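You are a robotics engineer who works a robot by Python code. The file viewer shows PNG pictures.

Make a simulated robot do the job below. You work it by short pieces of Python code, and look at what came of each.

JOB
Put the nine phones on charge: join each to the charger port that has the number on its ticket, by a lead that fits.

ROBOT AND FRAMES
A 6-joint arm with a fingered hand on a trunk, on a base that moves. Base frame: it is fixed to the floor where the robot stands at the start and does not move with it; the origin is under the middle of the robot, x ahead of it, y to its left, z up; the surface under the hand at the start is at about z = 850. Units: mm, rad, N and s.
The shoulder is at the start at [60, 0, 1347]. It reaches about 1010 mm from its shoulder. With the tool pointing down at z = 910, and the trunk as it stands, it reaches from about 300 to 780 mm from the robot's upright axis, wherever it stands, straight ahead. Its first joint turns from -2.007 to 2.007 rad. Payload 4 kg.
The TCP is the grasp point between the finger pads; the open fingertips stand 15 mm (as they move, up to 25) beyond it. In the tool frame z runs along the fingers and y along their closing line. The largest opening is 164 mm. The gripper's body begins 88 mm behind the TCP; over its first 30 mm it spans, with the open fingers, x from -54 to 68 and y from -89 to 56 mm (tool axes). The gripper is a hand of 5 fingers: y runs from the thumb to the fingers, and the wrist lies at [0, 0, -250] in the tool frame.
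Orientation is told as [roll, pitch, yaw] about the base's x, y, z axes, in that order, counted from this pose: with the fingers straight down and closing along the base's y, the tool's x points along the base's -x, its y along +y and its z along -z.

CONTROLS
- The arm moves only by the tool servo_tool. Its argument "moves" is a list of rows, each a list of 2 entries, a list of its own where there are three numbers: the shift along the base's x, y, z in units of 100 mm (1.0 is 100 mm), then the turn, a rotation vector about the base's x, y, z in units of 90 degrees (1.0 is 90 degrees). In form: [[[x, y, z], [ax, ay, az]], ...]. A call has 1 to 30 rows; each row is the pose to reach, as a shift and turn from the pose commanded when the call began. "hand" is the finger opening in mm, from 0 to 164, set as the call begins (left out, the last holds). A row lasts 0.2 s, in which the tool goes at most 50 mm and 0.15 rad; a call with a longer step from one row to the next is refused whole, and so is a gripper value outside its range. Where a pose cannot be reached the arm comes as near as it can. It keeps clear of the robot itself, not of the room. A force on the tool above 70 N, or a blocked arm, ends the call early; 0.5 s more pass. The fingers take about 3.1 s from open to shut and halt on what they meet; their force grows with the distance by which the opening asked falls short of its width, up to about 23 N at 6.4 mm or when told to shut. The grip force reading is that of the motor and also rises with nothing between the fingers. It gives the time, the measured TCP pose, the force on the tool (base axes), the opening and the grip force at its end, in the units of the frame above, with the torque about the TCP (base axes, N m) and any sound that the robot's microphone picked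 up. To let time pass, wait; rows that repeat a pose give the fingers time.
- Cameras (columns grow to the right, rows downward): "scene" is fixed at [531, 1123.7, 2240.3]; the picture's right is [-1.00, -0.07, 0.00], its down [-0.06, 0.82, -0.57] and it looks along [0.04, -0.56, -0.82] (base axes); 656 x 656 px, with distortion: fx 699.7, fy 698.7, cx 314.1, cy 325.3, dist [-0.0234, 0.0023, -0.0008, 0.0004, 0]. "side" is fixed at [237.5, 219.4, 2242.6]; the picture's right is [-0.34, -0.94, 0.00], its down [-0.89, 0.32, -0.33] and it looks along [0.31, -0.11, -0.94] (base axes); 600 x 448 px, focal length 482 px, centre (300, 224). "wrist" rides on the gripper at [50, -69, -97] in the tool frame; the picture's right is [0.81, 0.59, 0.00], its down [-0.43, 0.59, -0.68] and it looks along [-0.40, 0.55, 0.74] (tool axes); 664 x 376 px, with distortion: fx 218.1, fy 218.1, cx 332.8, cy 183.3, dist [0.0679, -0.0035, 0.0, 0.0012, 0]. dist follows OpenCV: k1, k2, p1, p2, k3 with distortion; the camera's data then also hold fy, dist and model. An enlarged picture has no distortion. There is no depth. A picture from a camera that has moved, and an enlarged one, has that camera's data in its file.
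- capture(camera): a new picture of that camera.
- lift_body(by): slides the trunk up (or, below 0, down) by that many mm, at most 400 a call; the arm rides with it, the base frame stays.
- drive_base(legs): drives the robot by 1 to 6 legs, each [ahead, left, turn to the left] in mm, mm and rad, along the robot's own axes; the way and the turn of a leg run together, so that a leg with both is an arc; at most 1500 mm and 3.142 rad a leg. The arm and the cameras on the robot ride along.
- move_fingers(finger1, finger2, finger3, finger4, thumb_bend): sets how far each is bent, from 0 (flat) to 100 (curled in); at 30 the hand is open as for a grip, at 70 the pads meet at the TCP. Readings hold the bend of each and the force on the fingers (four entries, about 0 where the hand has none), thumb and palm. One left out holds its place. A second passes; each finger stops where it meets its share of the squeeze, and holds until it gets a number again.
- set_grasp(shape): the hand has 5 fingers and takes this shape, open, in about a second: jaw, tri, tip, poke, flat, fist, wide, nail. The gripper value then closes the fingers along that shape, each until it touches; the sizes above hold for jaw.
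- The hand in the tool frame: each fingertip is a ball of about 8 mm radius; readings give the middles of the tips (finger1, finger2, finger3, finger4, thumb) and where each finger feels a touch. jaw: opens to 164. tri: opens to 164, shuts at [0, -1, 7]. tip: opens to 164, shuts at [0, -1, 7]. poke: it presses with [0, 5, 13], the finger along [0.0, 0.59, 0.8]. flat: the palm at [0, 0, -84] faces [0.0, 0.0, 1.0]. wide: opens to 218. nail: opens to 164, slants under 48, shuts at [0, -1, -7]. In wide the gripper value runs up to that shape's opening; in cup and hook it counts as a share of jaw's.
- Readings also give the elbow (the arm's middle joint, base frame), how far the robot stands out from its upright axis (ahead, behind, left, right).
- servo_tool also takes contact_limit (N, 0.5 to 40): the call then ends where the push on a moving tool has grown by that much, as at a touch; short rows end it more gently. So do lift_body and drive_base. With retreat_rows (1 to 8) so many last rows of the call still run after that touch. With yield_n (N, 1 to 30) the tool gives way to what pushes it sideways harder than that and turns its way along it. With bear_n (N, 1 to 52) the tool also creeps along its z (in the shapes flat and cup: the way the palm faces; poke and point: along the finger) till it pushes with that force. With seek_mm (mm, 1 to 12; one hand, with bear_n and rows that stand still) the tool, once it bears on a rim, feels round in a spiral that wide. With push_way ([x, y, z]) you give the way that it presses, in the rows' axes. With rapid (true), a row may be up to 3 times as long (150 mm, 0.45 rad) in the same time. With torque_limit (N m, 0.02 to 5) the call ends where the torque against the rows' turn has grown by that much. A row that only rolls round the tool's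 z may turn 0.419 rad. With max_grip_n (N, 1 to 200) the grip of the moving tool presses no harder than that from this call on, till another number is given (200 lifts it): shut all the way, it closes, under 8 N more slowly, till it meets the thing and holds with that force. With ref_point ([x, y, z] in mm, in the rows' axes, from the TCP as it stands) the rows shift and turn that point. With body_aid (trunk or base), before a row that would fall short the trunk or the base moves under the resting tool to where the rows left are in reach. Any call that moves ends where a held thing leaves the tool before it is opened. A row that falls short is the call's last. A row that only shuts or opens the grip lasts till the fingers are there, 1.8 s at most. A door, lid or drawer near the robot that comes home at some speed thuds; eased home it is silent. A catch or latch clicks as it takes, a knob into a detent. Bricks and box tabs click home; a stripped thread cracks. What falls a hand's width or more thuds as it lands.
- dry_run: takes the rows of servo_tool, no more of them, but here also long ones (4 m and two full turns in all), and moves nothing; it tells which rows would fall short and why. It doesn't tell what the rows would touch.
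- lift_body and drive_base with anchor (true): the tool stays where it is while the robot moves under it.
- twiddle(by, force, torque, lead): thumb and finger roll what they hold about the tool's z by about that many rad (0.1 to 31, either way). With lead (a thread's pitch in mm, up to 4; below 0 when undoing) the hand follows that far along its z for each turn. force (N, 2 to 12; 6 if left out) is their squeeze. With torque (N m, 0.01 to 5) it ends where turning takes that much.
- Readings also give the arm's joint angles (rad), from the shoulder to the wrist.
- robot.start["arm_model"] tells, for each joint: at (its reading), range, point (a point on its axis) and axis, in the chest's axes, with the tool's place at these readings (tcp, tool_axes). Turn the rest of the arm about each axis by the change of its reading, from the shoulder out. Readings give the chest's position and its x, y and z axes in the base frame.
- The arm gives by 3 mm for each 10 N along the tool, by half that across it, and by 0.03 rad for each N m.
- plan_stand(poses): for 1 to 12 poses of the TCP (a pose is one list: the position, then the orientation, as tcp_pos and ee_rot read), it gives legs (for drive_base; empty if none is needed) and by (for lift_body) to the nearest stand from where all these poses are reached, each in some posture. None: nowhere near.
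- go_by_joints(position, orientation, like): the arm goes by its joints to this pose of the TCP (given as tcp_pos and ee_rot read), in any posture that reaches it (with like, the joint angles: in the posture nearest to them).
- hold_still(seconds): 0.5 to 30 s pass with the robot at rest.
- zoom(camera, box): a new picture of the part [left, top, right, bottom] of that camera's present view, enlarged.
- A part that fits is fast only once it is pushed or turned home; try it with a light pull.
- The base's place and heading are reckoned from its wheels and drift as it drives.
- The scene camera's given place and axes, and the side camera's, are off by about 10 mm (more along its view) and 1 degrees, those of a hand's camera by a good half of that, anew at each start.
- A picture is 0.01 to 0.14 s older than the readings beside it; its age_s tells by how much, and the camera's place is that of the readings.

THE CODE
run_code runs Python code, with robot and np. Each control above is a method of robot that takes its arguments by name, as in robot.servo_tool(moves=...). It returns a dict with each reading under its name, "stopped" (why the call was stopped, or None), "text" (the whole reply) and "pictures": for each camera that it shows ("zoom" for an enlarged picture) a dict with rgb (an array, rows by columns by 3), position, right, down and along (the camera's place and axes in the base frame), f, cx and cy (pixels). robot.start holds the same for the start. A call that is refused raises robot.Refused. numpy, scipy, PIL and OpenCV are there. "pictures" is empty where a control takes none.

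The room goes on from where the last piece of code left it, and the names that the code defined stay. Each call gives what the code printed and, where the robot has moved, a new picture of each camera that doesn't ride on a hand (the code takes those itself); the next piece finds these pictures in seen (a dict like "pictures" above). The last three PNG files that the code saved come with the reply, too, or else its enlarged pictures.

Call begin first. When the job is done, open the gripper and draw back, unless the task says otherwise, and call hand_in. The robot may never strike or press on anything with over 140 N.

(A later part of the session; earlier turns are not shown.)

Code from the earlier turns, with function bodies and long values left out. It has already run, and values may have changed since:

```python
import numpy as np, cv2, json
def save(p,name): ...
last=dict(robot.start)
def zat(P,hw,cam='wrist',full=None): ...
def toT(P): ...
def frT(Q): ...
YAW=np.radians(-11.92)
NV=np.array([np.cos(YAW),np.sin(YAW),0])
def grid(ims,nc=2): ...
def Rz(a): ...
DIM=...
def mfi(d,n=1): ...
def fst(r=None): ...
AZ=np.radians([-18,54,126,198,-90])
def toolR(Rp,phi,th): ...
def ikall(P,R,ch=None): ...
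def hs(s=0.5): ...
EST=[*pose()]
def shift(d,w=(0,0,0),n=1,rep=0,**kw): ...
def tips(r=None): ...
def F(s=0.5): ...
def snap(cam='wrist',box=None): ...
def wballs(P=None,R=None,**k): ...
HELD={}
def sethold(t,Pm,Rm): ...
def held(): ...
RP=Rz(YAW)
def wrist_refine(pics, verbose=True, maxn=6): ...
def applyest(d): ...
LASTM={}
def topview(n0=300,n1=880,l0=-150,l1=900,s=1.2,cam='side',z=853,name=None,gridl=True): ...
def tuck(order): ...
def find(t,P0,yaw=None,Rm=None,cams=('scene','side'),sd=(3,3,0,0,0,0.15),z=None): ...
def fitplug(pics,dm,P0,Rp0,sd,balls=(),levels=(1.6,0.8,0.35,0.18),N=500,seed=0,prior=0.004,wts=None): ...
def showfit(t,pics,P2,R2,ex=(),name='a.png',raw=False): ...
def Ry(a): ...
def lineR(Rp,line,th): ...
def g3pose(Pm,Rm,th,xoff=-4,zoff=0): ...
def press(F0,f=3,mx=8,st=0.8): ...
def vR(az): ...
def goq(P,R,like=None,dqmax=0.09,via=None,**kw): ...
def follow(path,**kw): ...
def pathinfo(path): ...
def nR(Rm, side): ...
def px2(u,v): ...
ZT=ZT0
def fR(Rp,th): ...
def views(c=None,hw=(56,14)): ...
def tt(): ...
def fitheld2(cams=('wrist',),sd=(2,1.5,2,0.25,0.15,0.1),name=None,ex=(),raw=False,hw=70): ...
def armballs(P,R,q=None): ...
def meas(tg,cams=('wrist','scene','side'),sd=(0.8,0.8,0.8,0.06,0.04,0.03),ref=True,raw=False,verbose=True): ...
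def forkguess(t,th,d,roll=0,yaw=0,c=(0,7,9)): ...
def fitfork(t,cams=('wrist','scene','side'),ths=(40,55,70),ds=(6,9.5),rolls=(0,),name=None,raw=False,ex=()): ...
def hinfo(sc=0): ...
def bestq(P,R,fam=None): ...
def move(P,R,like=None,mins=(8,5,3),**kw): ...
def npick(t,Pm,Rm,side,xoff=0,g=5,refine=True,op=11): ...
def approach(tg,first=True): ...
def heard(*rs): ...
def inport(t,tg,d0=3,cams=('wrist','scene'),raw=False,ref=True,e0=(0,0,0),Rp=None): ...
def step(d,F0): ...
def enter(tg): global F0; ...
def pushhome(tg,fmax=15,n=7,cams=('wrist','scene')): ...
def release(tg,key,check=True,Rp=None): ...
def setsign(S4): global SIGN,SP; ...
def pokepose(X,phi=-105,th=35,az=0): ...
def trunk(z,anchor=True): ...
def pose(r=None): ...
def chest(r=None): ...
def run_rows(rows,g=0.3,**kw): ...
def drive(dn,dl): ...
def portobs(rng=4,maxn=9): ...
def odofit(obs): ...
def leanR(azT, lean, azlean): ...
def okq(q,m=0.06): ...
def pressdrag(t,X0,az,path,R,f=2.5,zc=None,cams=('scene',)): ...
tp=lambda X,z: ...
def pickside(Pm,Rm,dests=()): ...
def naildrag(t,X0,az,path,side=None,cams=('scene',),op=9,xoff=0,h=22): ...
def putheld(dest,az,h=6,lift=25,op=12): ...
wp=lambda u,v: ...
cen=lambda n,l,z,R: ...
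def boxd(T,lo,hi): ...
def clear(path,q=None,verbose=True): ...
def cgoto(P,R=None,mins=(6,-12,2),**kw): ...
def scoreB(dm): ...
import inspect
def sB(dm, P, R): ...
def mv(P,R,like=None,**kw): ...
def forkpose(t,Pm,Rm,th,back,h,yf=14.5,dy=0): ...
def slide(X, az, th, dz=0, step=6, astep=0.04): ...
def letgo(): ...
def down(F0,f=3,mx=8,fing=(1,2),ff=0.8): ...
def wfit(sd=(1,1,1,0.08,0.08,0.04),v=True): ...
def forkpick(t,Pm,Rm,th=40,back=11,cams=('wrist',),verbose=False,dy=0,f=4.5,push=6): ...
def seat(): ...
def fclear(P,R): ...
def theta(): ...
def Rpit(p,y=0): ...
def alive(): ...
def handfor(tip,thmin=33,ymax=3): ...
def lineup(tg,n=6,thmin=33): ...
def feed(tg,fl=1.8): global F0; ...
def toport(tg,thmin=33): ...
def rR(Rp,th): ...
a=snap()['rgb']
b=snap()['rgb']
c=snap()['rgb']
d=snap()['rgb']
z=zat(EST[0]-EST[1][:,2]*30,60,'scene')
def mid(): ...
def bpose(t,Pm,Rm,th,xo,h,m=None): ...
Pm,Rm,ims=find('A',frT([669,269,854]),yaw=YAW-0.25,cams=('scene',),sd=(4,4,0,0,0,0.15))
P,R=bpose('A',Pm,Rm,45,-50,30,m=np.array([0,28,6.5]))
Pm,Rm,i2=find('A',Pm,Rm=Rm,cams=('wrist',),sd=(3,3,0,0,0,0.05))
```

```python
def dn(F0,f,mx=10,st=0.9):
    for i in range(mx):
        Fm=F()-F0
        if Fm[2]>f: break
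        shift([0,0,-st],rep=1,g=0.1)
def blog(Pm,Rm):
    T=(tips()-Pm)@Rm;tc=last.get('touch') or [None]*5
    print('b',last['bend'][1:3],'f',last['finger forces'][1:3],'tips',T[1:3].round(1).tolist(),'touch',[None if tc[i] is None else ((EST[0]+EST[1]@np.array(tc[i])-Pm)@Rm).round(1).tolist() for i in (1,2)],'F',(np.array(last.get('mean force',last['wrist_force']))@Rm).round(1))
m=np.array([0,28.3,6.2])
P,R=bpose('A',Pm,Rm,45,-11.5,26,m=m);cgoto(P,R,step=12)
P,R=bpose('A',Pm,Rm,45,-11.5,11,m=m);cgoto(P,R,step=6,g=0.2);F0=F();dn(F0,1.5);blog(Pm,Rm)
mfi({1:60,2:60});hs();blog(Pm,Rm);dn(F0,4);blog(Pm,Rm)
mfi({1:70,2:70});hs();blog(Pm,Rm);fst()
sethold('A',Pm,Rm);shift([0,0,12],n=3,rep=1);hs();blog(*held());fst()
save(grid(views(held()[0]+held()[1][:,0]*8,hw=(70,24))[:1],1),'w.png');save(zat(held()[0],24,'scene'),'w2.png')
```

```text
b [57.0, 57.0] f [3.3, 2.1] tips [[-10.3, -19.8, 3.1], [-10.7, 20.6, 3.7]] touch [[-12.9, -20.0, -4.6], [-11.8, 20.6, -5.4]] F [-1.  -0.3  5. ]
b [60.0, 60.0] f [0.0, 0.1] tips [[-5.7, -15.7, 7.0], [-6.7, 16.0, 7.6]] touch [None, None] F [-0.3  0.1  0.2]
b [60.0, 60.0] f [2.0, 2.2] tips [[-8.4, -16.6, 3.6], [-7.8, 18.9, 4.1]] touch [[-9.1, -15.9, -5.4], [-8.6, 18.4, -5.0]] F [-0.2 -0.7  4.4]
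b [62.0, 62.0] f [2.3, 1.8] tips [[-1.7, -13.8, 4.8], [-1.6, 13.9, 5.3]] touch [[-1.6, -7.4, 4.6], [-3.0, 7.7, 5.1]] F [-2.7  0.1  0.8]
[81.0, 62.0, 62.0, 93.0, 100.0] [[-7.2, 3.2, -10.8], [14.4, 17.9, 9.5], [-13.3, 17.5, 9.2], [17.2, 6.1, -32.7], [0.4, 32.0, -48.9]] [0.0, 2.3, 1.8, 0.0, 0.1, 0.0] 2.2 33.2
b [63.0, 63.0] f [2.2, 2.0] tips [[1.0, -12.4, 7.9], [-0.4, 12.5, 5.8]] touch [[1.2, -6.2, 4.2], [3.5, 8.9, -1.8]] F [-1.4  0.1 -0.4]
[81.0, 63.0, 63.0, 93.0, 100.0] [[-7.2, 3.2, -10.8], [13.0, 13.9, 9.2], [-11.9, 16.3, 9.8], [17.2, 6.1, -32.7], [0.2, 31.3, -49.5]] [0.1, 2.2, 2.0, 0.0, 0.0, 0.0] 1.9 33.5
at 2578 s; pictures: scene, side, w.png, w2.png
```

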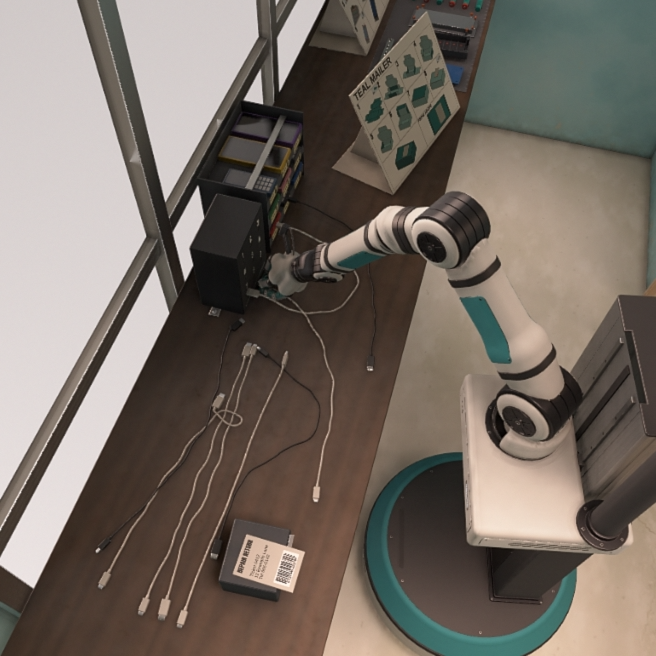

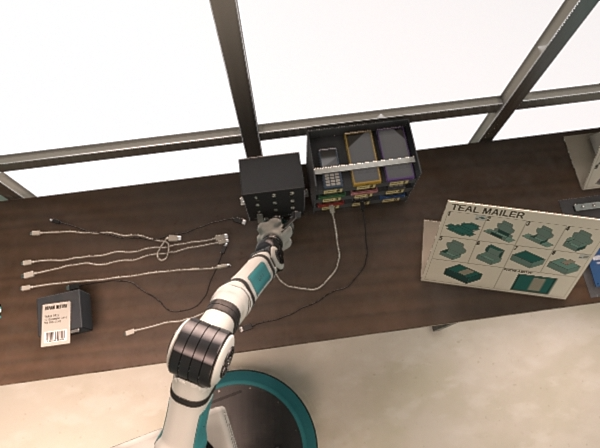

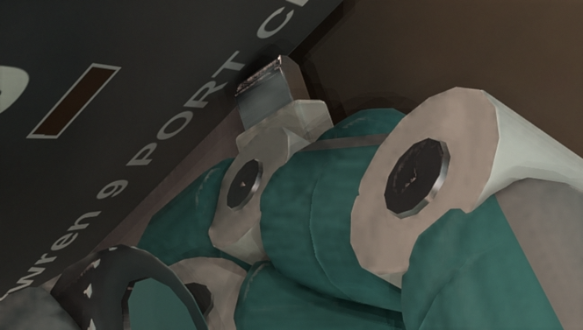

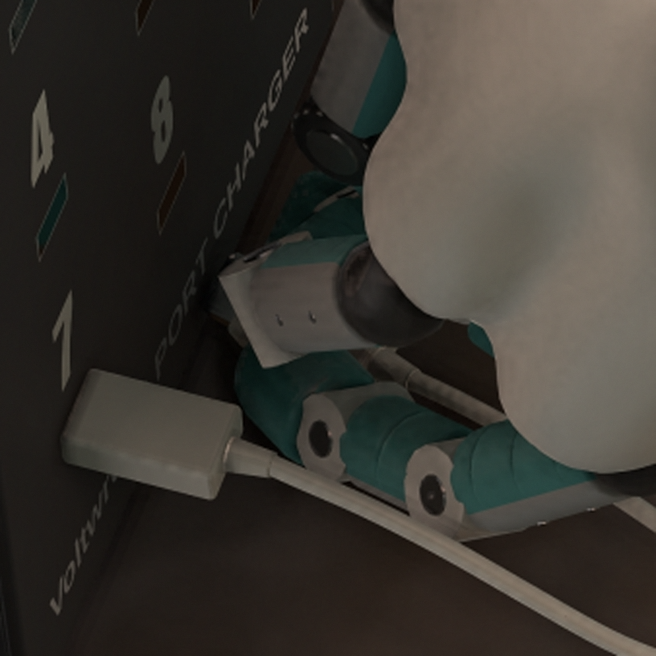

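```python
shift(frT([-45,0,0]),n=5,rep=1);hs();fst();print(last['touch'])
def bguess(t,th,xo,zo=4):
    Rl=fR(np.eye(3),th).T;return mid()*[0,1,1]-Rl[:,0]*xo-Rl[:,2]*zo,Rl
def fitb(t,cams=('wrist','scene','side'),ths=(35,45,55),xos=(-7,-1),name=None,raw=False):
    c=EST[0]+EST[1]@[0,8,22];pics=[zat(c,{'wrist':60,'scene':28,'side':28}[k],k) for k in cams];bl=wballs()[:-2];res=[]
    for th in ths:
        for xo in xos:
            p,r=bguess(t,th,xo)
            P2,R2,sc,mu=fitplug(pics,DIM[t],EST[0]+EST[1]@p,EST[1]@r,(2,1.2,1.5,0.15,0.1,0.08),balls=bl,levels=(1.0,0.5,0.25),N=160,prior=0.002);res.append((sc,P2,R2))
    res.sort(key=lambda x:-x[0]);print([round(s,2) for s,_,_ in res])
    P2,R2,sc,mu=fitplug(pics,DIM[t],res[0][1],res[0][2],(0.6,0.6,0.7,0.07,0.04,0.03),balls=bl,levels=(0.4,0.25,0.18),N=350,prior=0.001);sethold(t,P2,R2)
    hinfo(sc);print('   pinch in plug frame',((mid()-HELD['P'])@HELD['R']).round(1));return showfit(t,pics,P2,R2,(),name,raw)
applyest(wrist_refine(None,True))
ims=fitb('A',raw=True);save(grid(ims,3),'w.png')
```

```text
[81.0, 64.0, 63.0, 93.0, 100.0] [[-7.2, 3.2, -10.8], [12.2, 13.7, 9.2], [-11.9, 16.3, 9.8], [17.2, 6.1, -32.7], [0.4, 30.7, -49.9]] [0.1, 2.2, 2.0, 0.1, 0.0, 0.0] 2.0 33.5
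[None, [5.6, 15.2, 11.9], [-8.0, 18.4, 18.3], None, None]
ports [('c', 8), ('c', 4)] corr [0.89 0.54 0.98] [ 0.8  0.  -0.2] res [-0.  0. -0. -0.]
[0.45, 0.32, 0.31, 0.31, 0.29, 0.23]
held [-1.  21.6 11.3] rear [-0.9 28.  -1.2] theta 62.9 rel rpy [-4.6 -0.   0.3] world [ -4.5  17.9 -13.9] 0.44
   pinch in plug frame [ 1.4 -1.7  6.6]
at 2580 s; pictures: scene, side, w.png
```

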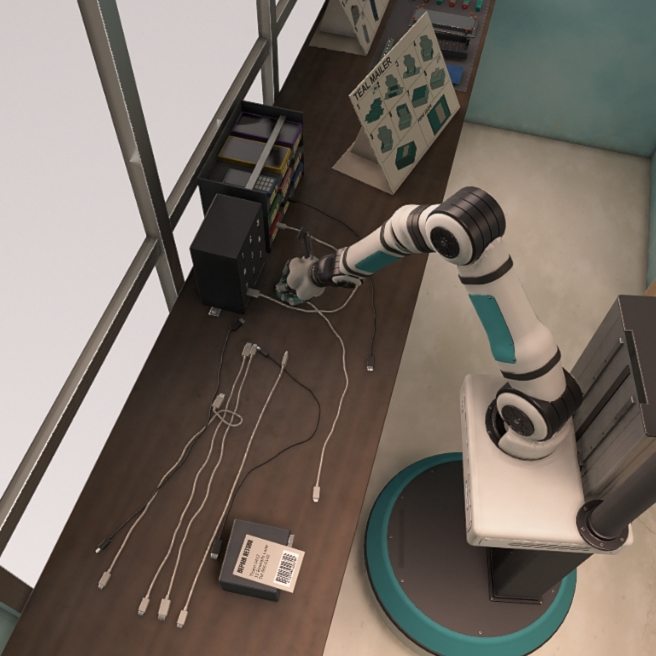

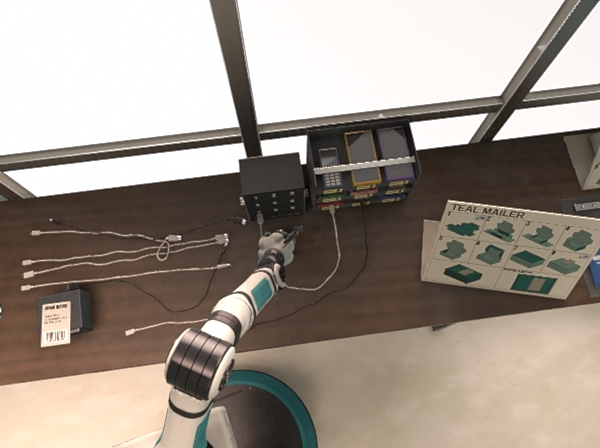

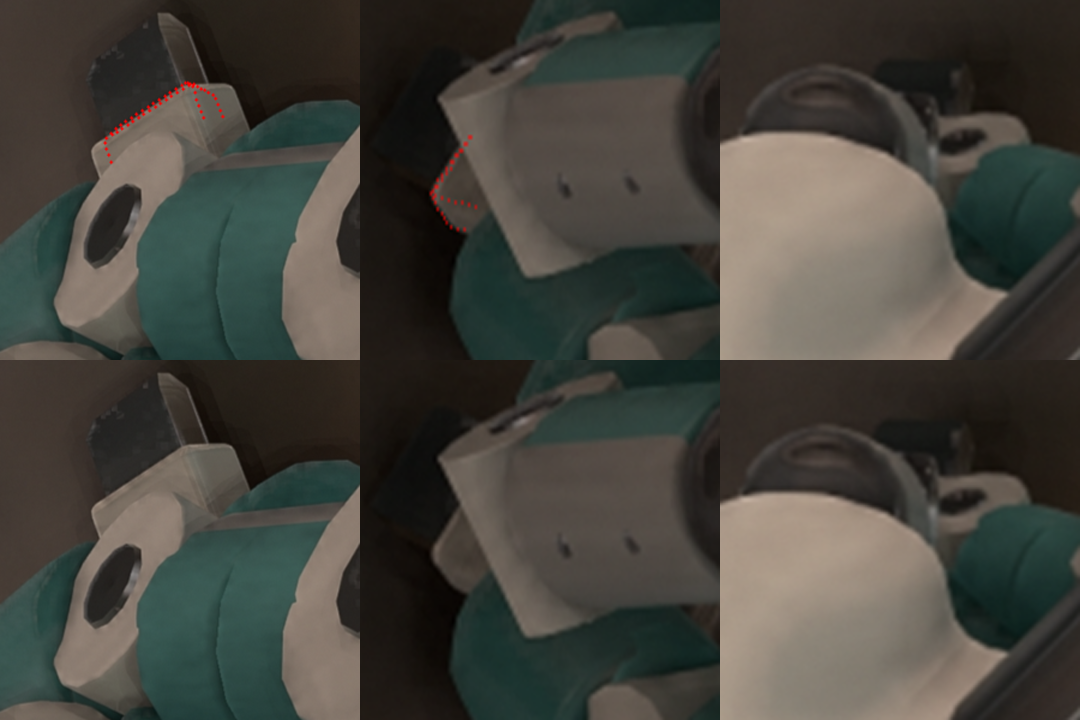

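```python
shift(frT([-15,0,-6]),n=2,rep=1);F0=F();dn(F0,1.0,mx=8);mfi({1:54,2:54});mfi({1:58,2:58});HELD.clear()
shift(frT([-38,0,22]),n=4,rep=1);hs()
c=EST[0]+EST[1]@[0,28,6]+NV*50;print(toT(c))
Pm,Rm,ims=find('A',c,yaw=YAW-0.25,cams=('wrist','scene'),sd=(7,5,0,0,0,0.2))
def bpick(t,Pm,Rm,th=45,xo=-11.5,b1=60,b2=70,f=4):
    m=mid()*[0,1,1]
    P,R=bpose(t,Pm,Rm,th,-50,30,m=m);cgoto(P,R,step=20);hs()
    Pm,Rm,i2=find(t,Pm,Rm=Rm,cams=('wrist',),sd=(3,3,0,0,0,0.05));LASTM['pick']=i2
    P,R=bpose(t,Pm,Rm,th,xo,26,m=m);cgoto(P,R,step=12)
    P,R=bpose(t,Pm,Rm,th,xo,12,m=m);cgoto(P,R,step=6,g=0.2);F0=F();dn(F0,1.5);blog(Pm,Rm)
    mfi({1:b1,2:b1});hs();dn(F0,f);blog(Pm,Rm)
    mfi({1:b2,2:b2});hs();blog(Pm,Rm);sethold(t,Pm,Rm);return Pm,Rm
save(grid(ims,2),'w.png')
```

```text
[630.89 272.44 865.65]
find A [613.11 268.04 854.  ] [  0.    0.  -13.6] 0.32
at 2591 s; pictures: scene, side, w.png
```

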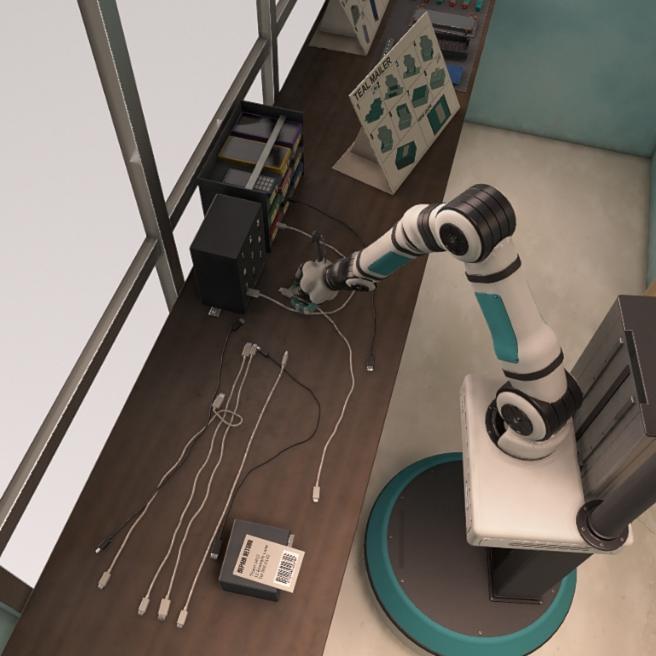

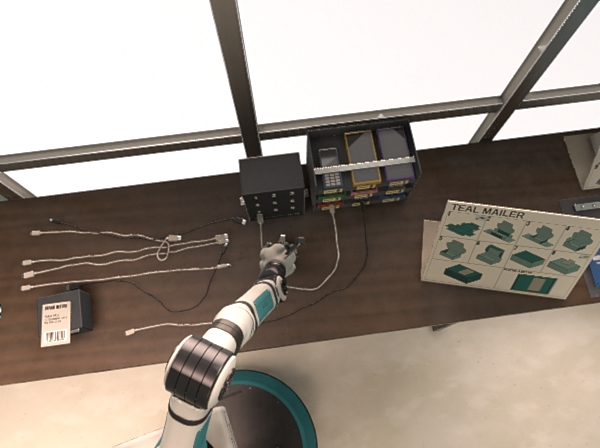

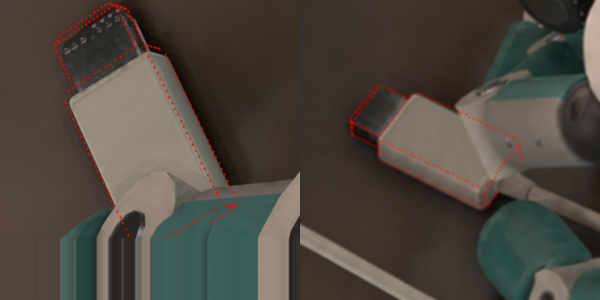

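```python
Pm,Rm=bpick('A',Pm,Rm,xo=-10,b2=64)
shift([0,0,10],n=3,rep=1);hs();blog(*held());fst()
ims=wfit()
for k in range(3):
    shift([0,3,2],rep=1);shift([0,-3,-2],rep=1);hs();blog(*held())
ims+=wfit();fst()
mfi({1:70,2:70});hs();blog(*held());fst();ims+=wfit()
save(grid(ims,3),'w.png');save(zat(held()[0],24,'scene'),'w2.png')
```

```text
find A [612.34 267.68 854.  ] [  0.    0.  -14.4] 0.56
b [57.0, 57.0] f [1.7, 1.4] tips [[-8.9, -20.9, 4.2], [-9.7, 20.7, 3.6]] touch [[-11.7, -20.6, -5.5], [-12.1, 20.5, -5.3]] F [-0.5 -0.5  4. ]
b [60.0, 60.0] f [2.5, 2.6] tips [[-6.7, -17.5, 3.8], [-6.4, 16.4, 3.0]] touch [[-8.7, -17.3, -6.3], [-8.7, 15.4, -6.0]] F [1.  0.6 5. ]
b [64.0, 63.0] f [1.9, 1.7] tips [[1.0, -12.7, 8.7], [0.2, 13.4, 5.8]] touch [[-0.4, -6.1, 6.8], [1.6, 9.1, 2.5]] F [-0.2  0.   1.2]
b [65.0, 64.0] f [3.1, 3.3] tips [[1.5, -11.8, 9.4], [2.0, 12.8, 8.0]] touch [[5.1, -6.8, 5.1], [5.2, 8.3, 1.2]] F [-0.   0.1  0.5]
[81.0, 65.0, 64.0, 93.0, 100.0] [[-8.4, 2.7, -11.4], [11.4, 13.2, 7.2], [-13.2, 13.8, 8.6], [16.6, 5.3, -33.5], [-0.7, 32.2, -49.0]] [0.0, 3.1, 3.3, 0.0, 0.0, 0.1] 3.4 33.3
2612.1 [3.1, 3.3] held [-0.8 20.4 13. ] rear [-1.9 29.5  2.5] theta 48.9 rel rpy [16.5  0.  -4.4] world [ 16.2   4.  -18.6] 0.38
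b [65.0, 64.0] f [3.1, 3.4] tips [[1.2, -9.0, 12.3], [0.0, 14.2, 4.0]] touch [[4.7, -5.8, 6.4], [5.1, 8.7, -0.9]] F [0.  0.3 0. ]
b [65.0, 64.0] f [3.2, 3.3] tips [[1.2, -9.0, 12.3], [0.0, 14.2, 4.0]] touch [[4.5, -5.9, 6.8], [4.3, 7.9, -0.9]] F [0.1 0.1 0. ]
b [65.0, 64.0] f [3.0, 3.4] tips [[1.2, -9.0, 12.3], [0.0, 14.2, 4.0]] touch [[4.2, -5.7, 6.4], [4.2, 8.8, -1.3]] F [ 0.   0.6 -0.2]
2617.8 [3.0, 3.4] held [-1.5 19.1 12.6] rear [-3.  27.2  1.2] theta 54.5 rel rpy [19.  0. -6.] world [ 18.    9.5 -20.3] 0.37
[81.0, 65.0, 64.0, 93.0, 100.0] [[-8.4, 2.7, -11.4], [11.4, 13.2, 7.2], [-13.2, 13.8, 8.6], [16.1, 6.0, -33.5], [-0.4, 31.2, -50.2]] [0.1, 3.0, 3.4, 0.1, 0.1, 0.1] 2.8 34.1
b [65.0, 64.0] f [3.6, 4.1] tips [[2.5, -10.8, 11.9], [1.0, 12.2, 3.8]] touch [[3.9, -4.9, 6.9], [6.9, 8.0, -2.5]] F [0.  0.1 0. ]
[81.0, 65.0, 64.0, 93.0, 100.0] [[-8.4, 2.7, -11.4], [12.7, 12.2, 8.9], [-11.7, 11.7, 9.9], [16.1, 6.0, -33.5], [0.0, 31.6, -49.6]] [0.0, 3.6, 4.1, 0.0, 0.0, 0.0] 3.2 33.7
2619.1 [3.6, 4.1] held [-1.5 17.5 13.2] rear [-3.5 25.7  2. ] theta 54.0 rel rpy [19.   0.  -8.2] world [ 17.7   9.  -22.5] 0.29
at 2619 s; pictures: scene, side, w.png, w2.png
```

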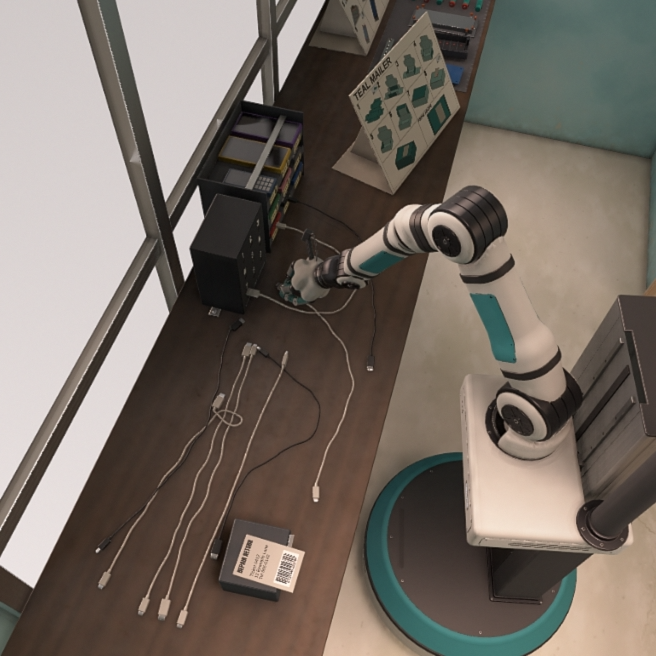

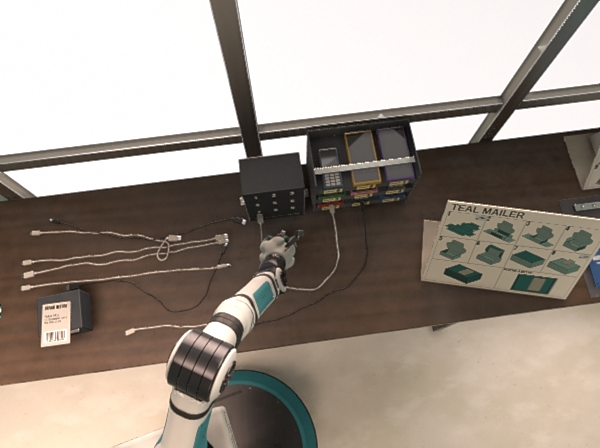

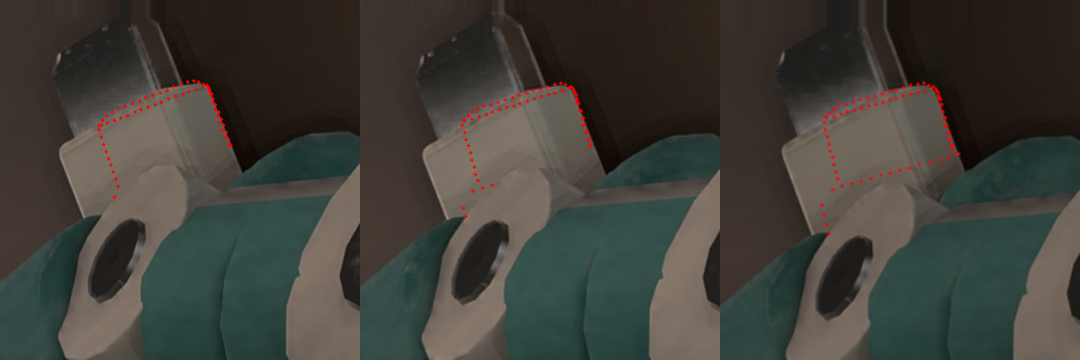

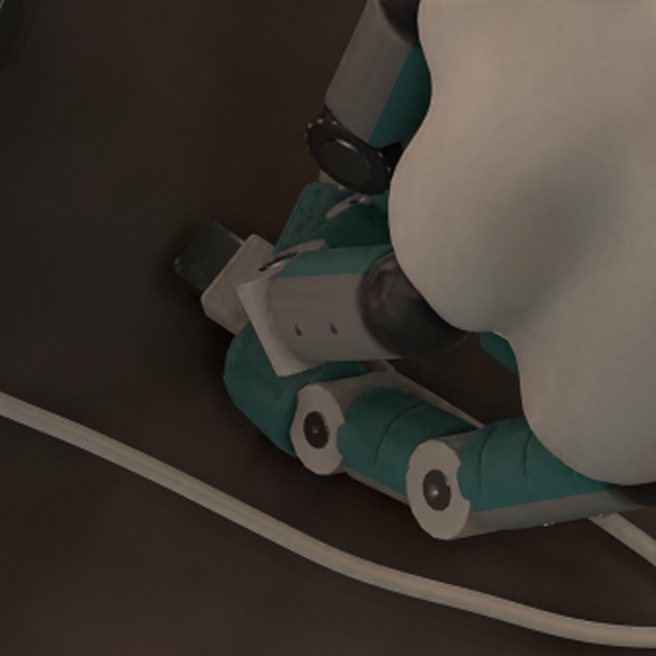

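```python
def fitb(t,cams=('wrist','scene','side'),ths=(38,50),xos=(-12,-7),zos=(3,7),name=None,raw=False):
    c=EST[0]+EST[1]@[0,3,25];pics=[zat(c,{'wrist':60,'scene':28,'side':28}[k],k) for k in cams];bl=wballs()[:-2];res=[]
    for th in ths:
        for xo in xos:
          for zo in zos:
            p,r=bguess(t,th,xo,zo)
            P2,R2,sc,mu=fitplug(pics,DIM[t],EST[0]+EST[1]@p,EST[1]@r,(2,1.2,1.5,0.15,0.1,0.08),balls=bl,levels=(1.0,0.5,0.25),N=160,prior=0.002);res.append((sc,P2,R2))
    res.sort(key=lambda x:-x[0]);print([round(s,2) for s,_,_ in res])
    P2,R2,sc,mu=fitplug(pics,DIM[t],res[0][1],res[0][2],(0.6,0.6,0.7,0.07,0.04,0.03),balls=bl,levels=(0.4,0.25,0.18),N=350,prior=0.001);sethold(t,P2,R2)
    hinfo(sc);print('   pinch in plug frame',((mid()-HELD['P'])@HELD['R']).round(1));return showfit(t,pics,P2,R2,(),name,raw)
cgoto(frT([640,274,890]),fR(RP,45),step=8);hs()
applyest(wrist_refine(None,True))
ims=fitb('A',raw=True);blog(*held());save(grid(ims,3),'w.png')
```

```text
ports [('c', 8), ('c', 4)] corr [ 0.38 -0.88 -0.06] [-0.  -0.  -0.3] res [ 0. -0.  0.  0.]
[0.34, 0.34, 0.34, 0.33, 0.32, 0.32, 0.31, 0.29]
held [-1.3 12.2 18.3] rear [-3.1 22.4  8.9] theta 42.8 rel rpy [-14.9   0.   -7.4] world [-14.4  -2.4  -7.4] 0.38
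   pinch in plug frame [-5.6 -4.2  5.8]
b [65.0, 64.0] f [3.5, 3.6] tips [[-4.6, -16.0, 2.9], [-6.7, 7.6, 8.8]] touch [[-3.8, -9.2, 3.0], [-1.8, 6.4, 0.6]] F [-0.1  0.1 -0.1]
at 2621 s; pictures: scene, side, w.png
```

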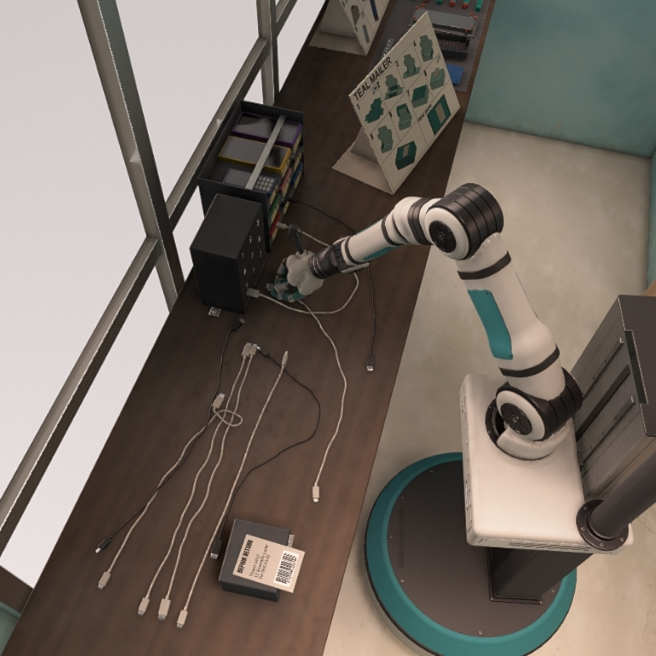

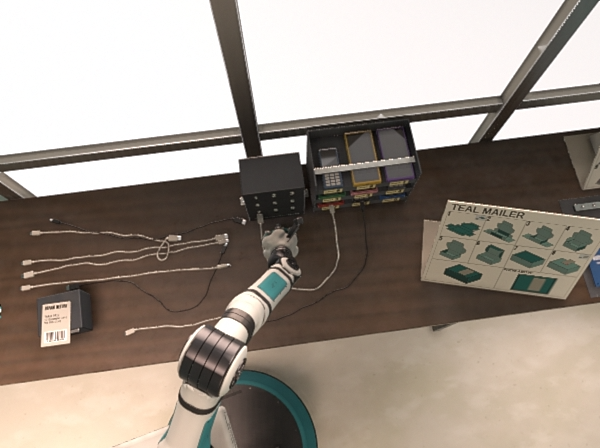

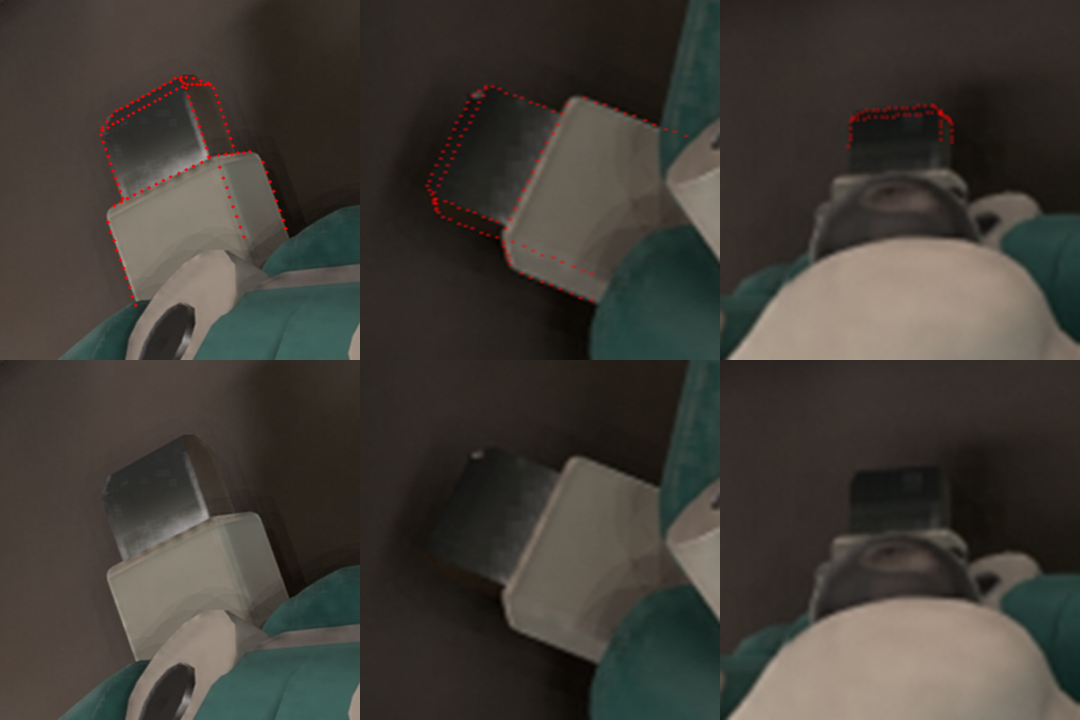

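```python
def bput(X,az=0,th=None):
    t=HELD['t'];th=th or theta();c=frT([X[0],X[1],ZT+DIM[t]['H']/2]);R=fR(RP@Rz(np.radians(az)),th)
    P=c-R@HELD['P'];P[2]+=max(0,ZT+12-(P+R@mid())[2]);cgoto(P+[0,0,8],R,step=15);cgoto(P,R,step=5)
    F0=F();dn(F0,1.0,mx=8);mfi({1:54,2:54});mfi({1:58,2:58});Pm,Rm=held();HELD.clear()
    shift(-Rm[:,0]*[1,1,0]*35+[0,0,24],n=4,rep=1);hs()
    return find(t,Pm,yaw=np.arctan2(Rm[1,0],Rm[0,0]),cams=('wrist',),sd=(5,4,0,0,0,0.2))
def bpick(t,Pm,Rm,th=45,xo=-14,bs=(60,62),b2=70,f=4):
    m=mid()*[0,1,1]
    P,R=bpose(t,Pm,Rm,th,-50,30,m=m);cgoto(P,R,step=20);hs()
    Pm,Rm,i2=find(t,Pm,Rm=Rm,cams=('wrist',),sd=(3,3,0,0,0,0.05));LASTM['pick']=i2
    P,R=bpose(t,Pm,Rm,th,xo,26,m=m);cgoto(P,R,step=12)
    P,R=bpose(t,Pm,Rm,th,xo,12,m=m);cgoto(P,R,step=6,g=0.2);F0=F();dn(F0,1.0);blog(Pm,Rm)
    for b in bs: mfi({1:b,2:b});dn(F0,f if b==bs[-1] else 1.5);blog(Pm,Rm)
    mfi({1:b2,2:b2});hs();blog(Pm,Rm);sethold(t,Pm+Rm[:,0]*3,Rm);return Pm,Rm
Pm,Rm,ims=bput((620,272),0,45)
Pm,Rm=bpick('A',Pm,Rm,b2=65)
shift([0,0,10],n=3,rep=1);hs();blog(*held());fst()
cgoto(frT([640,274,890]),fR(RP,45),step=8);hs()
applyest(wrist_refine(None,True))
ims=fitb('A',raw=True);blog(*held());save(grid(ims,3),'w.png')
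```

```text
find A [619.35 270.88 854.  ] [ 0.   0.  -8.2] 0.52
find A [618.95 269.93 854.  ] [ 0.  0. -8.] 0.54
b [57.0, 57.0] f [1.8, 1.3] tips [[-15.9, -19.8, 4.1], [-17.0, 20.4, 3.6]] touch [[-16.8, -20.4, -4.8], [-17.8, 21.9, -4.9]] F [ 1.3 -0.1  2.8]
b [60.0, 60.0] f [3.0, 2.6] tips [[-12.7, -16.0, 3.1], [-12.6, 17.1, 2.4]] touch [[-14.1, -15.9, -4.8], [-14.1, 15.1, -5.0]] F [ 1.6 -0.2  5.2]
b [61.0, 61.0] f [6.9, 6.4] tips [[-10.4, -15.0, 1.1], [-10.3, 13.6, 0.9]] touch [[-12.3, -13.5, -5.3], [-12.7, 12.2, -4.7]] F [ 2.5  0.6 10.2]
b [64.0, 64.0] f [9.0, 9.5] tips [[-6.2, -14.6, 4.6], [-6.3, 12.2, 4.5]] touch [[-7.0, -9.1, 3.7], [-6.6, 7.2, 3.5]] F [1.1 0.4 3.3]
b [72.0, 63.0] f [6.0, 6.8] tips [[-6.3, -4.4, 15.9], [-11.9, 8.8, 0.2]] touch [[-5.6, -4.1, 7.6], [-7.8, 5.0, -4.8]] F [-0.3 -0.1 -0.1]
[81.0, 72.0, 63.0, 93.0, 100.0] [[-7.7, 2.6, -11.3], [4.0, 6.1, 1.2], [-9.2, 21.2, 8.4], [18.3, 6.1, -33.3], [0.2, 30.7, -50.9]] [0.0, 6.0, 6.8, 0.0, 0.0, 0.0] 6.6 34.2
ports [('c', 8), ('c', 4)] corr [-0.28 -0.14  0.32] [ 1.7  0.6 -1.2] res [ 0.   0.1 -0.  -0. ]
[0.19, 0.14, 0.13, 0.13, 0.12, 0.09, 0.08, 0.08]
held [-2.5 12.3 19.7] rear [ 1.3 20.5  8.9] theta 52.8 rel rpy [ 1.4  0.  15.5] world [ 3.8  7.6 15.6] 0.21
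   pinch in plug frame [-13.1   4.2   8.9]
b [73.0, 63.0] f [6.4, 7.2] tips [[-13.0, -1.4, 17.2], [-13.2, 9.7, 0.6]] touch [[-11.8, -1.6, 9.8], [-8.5, 6.1, -5.3]] F [-0.4  0.2  0.2]
at 2655 s; pictures: scene, side, w.png
```

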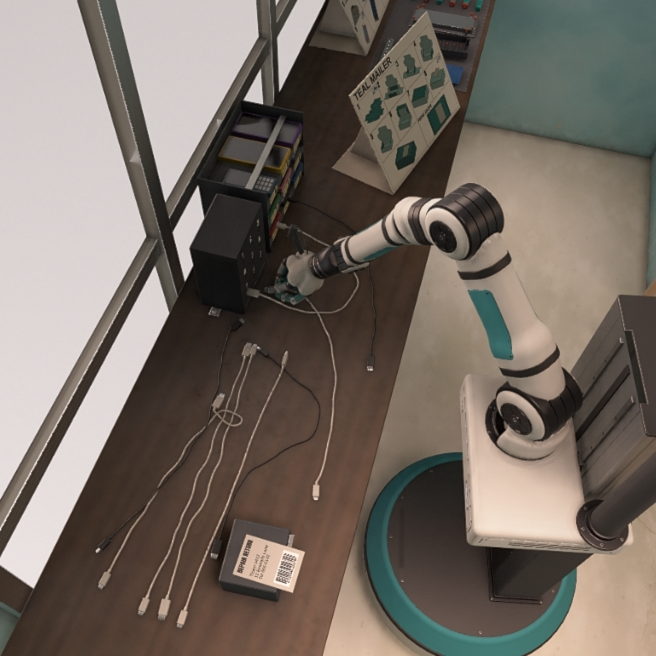

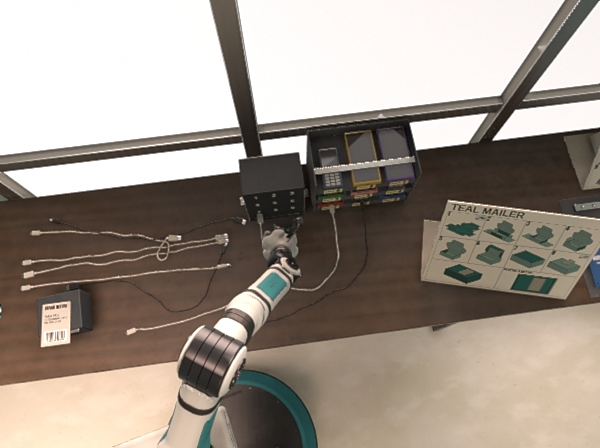

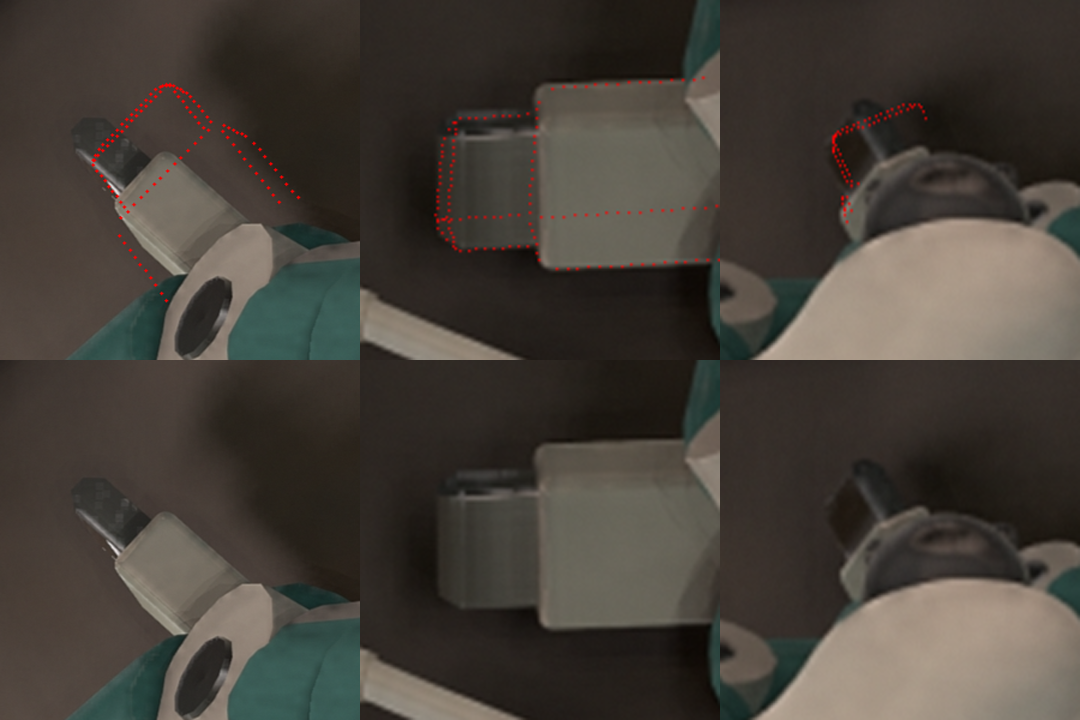

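```python
cgoto(frT([610,272,884]),step=8);hs();F0=F();dn(F0,0.8,mx=14);print(toT(EST[0]))
mfi({1:58,2:58});mfi({1:54,2:54});HELD.clear();c=EST[0]+EST[1]@[0,16,7]+NV*10
shift(frT([-35,0,24]),n=4,rep=1);mfi({1:62,2:62});hs();fst()
Pm,Rm,ims=find('A',c,yaw=YAW+0.1,cams=('wrist','scene'),sd=(7,6,0,0,0,0.25))
save(grid(ims,2),'w.png');save(zat(c,40,'scene'),'w2.png')
```

```text
[610.18 271.99 874.61]
[81.0, 62.0, 62.0, 93.0, 100.0] [[-7.7, 2.6, -11.3], [14.0, 19.5, 6.8], [-13.5, 20.5, 6.8], [18.5, 4.8, -34.1], [-0.4, 30.5, -50.7]] [0.1, 0.1, 0.0, 0.0, 0.0, 0.0] 0.0 34.0
find A [616.56 270.25 854.  ] [0.  0.  8.7] 0.15
at 2675 s; pictures: scene, side, w.png, w2.png
```

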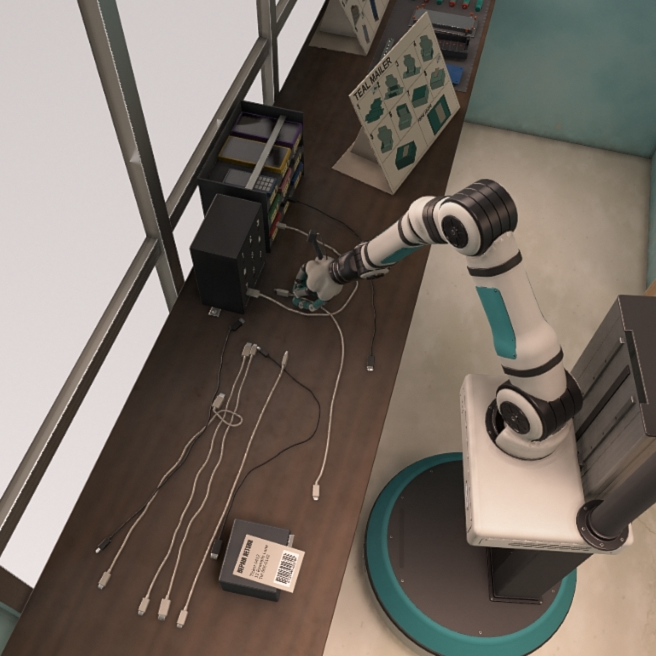

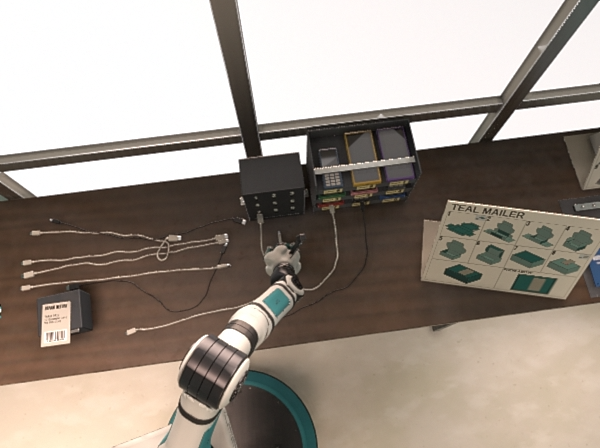

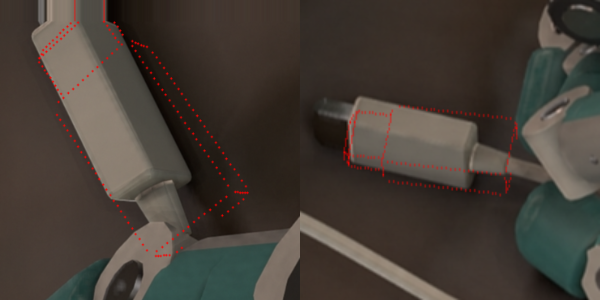

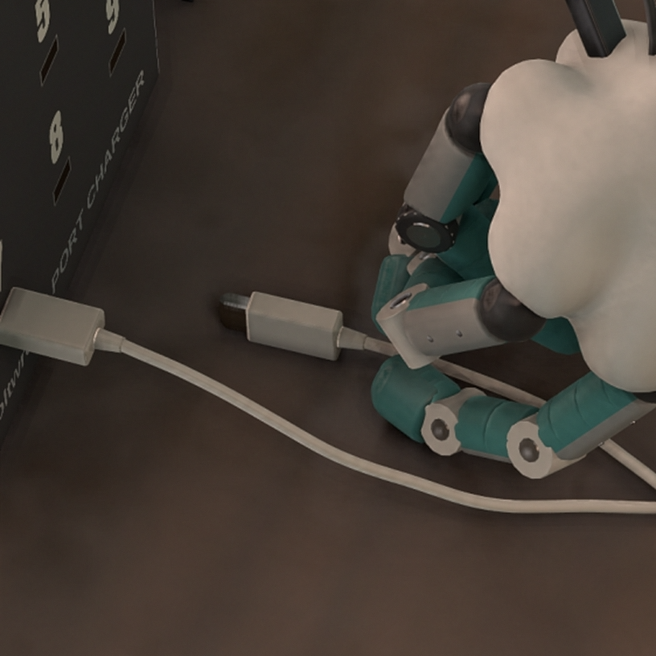

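```python
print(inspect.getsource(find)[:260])
def topple(t,X,az,sg,th=45):
    Rm=RP@Rz(np.radians(az));c=frT([X[0],X[1],854]);h=DIM[t]['W']+2.5;m=mid()*[0,1,1];x=(last['fingertips'][1][0]-last['fingertips'][2][0])/2
    P,R=bpose(t,c+Rm[:,1]*sg*(x-14),Rm,th,0,h+22,m=m);cgoto(P,R,step=15)
    cgoto(P-[0,0,22],step=8);shift(Rm[:,1]*sg*13,n=5,rep=1);hs();print(last['finger forces'][1:3])
    shift([0,0,16],n=2,rep=0);shift(-Rm[:,0]*48+[0,0,0],n=3,rep=1);hs()
    return find(t,c+Rm[:,1]*sg*12,Rm=Rm,cams=('wrist',),sd=(5,5,0,0,0,0.2))
Pm,Rm,ims=topple('A',(626,271),7,-1)
save(grid(ims,1),'w.png');save(zat(Pm,40,'scene'),'w2.png')
```

```text
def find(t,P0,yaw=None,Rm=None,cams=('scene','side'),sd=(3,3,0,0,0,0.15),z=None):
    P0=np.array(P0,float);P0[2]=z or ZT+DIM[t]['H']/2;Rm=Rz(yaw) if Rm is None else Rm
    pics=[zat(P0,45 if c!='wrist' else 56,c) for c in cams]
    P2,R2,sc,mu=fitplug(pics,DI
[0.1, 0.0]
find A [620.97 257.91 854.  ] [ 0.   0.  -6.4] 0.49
at 2682 s; pictures: scene, side, w.png, w2.png
```

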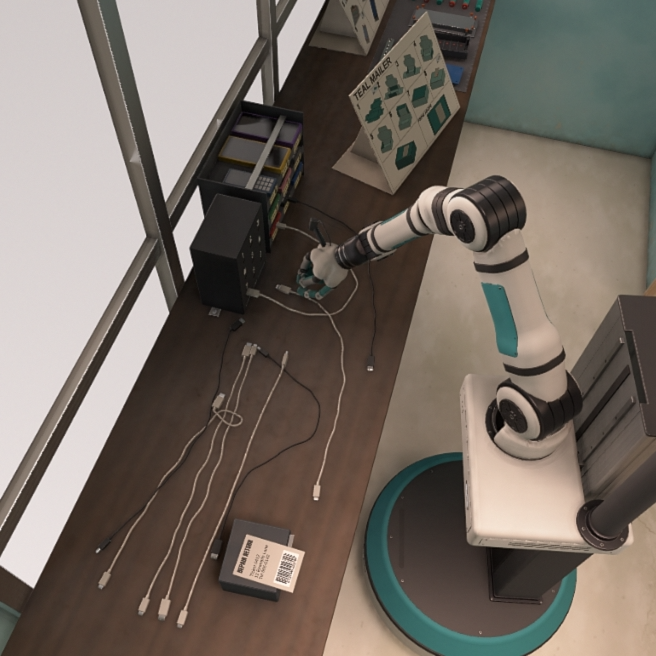

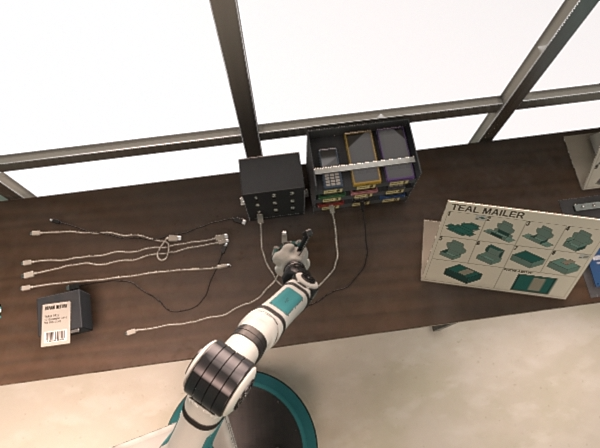

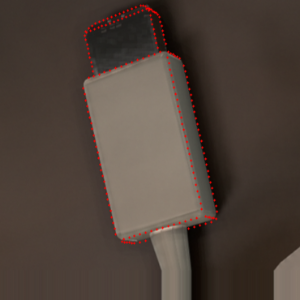

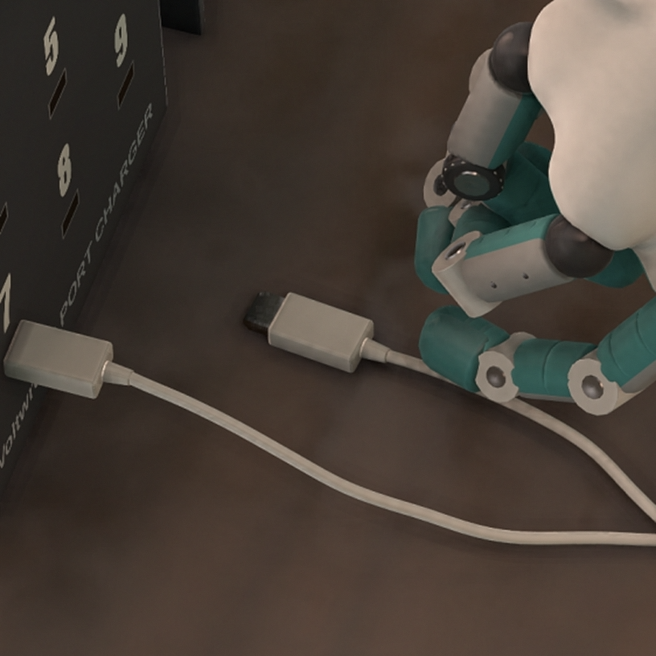

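```python
def bpick(t,Pm,Rm,th=45,xo=-9,b2=64,f=3):
    m=mid()*[0,1,1]
    P,R=bpose(t,Pm,Rm,th,-50,30,m=m);cgoto(P,R,step=20);hs()
    Pm,Rm,i2=find(t,Pm,Rm=Rm,cams=('wrist',),sd=(3,3,0,0,0,0.05));LASTM['pick']=i2
    P,R=bpose(t,Pm,Rm,th,xo,26,m=m);cgoto(P,R,step=12)
    P,R=bpose(t,Pm,Rm,th,xo,13,m=m);cgoto(P,R,step=6,g=0.2);F0=F();blog(Pm,Rm);dn(F0,f);blog(Pm,Rm)
    mfi({1:b2,2:b2});hs();blog(Pm,Rm);sethold(t,Pm+Rm[:,0]*1.5,Rm);return Pm,Rm
Pm,Rm=bpick('A',Pm,Rm)
shift([0,0,8],n=3,rep=1);hs();blog(*held());fst()
slide((625,274),0,45,dz=12)
applyest(wrist_refine(None,True))
ims=fitb('A',raw=True);blog(*held());save(grid(ims,3),'w.png')
```

```text
find A [621.28 259.38 854.  ] [ 0.   0.  -6.3] 0.53
b [62.0, 62.0] f [0.2, 0.1] tips [[-8.8, -14.1, 9.3], [-8.6, 13.8, 8.5]] touch [None, None] F [0.4 0.1 0.3]
b [62.0, 63.0] f [3.0, 3.2] tips [[-7.9, -13.5, 5.9], [-9.4, 13.4, 6.8]] touch [[-9.8, -11.5, -0.1], [-8.3, 7.0, 2.6]] F [0.1 0.4 4.1]
b [65.0, 63.0] f [3.3, 4.3] tips [[-5.6, -9.0, 8.2], [-7.1, 16.7, 8.4]] touch [[-5.4, -2.1, 7.8], [-3.0, 11.6, 2.2]] F [0.2 0.3 1.2]
b [65.0, 62.0] f [3.1, 3.4] tips [[-6.2, -8.4, 9.0], [-9.4, 15.9, 6.9]] touch [[-8.0, -3.1, 6.2], [-5.5, 11.3, -0.2]] F [-0.4  0.4 -0.3]
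[82.0, 65.0, 62.0, 94.0, 100.0] [[-9.0, 3.2, -12.4], [8.7, 14.1, 8.2], [-15.6, 17.8, 7.3], [17.6, 4.2, -35.0], [-0.4, 32.2, -50.2]] [0.0, 3.1, 3.4, 0.0, 0.0, 0.1] 2.4 33.3
slide [624.8 274.7 883.6] [0.0, 3.1, 3.3, 0.1, 0.1]
ports [('c', 8), ('c', 4)] corr [-0.27  1.37  0.27] [0.8 0.3 0.1] res [-0.  0. -0. -0.]
[0.34, 0.33, 0.25, 0.24, 0.23, 0.22, 0.2, 0.06]
held [-5.1 16.4 15.7] rear [-4.3 25.8  5.4] theta 47.4 rel rpy [-27.3  -0.    3.4] world [-27.1   2.5   3.5] 0.37
   pinch in plug frame [-5.6 -3.8  4.4]
b [65.0, 62.0] f [3.1, 3.3] tips [[-4.8, -15.1, -0.2], [-6.5, 7.6, 9.1]] touch [[-4.5, -9.7, 0.7], [-2.1, 5.7, 1.1]] F [ 0.   0.  -0.3]
at 2706 s; pictures: scene, side, w.png
```

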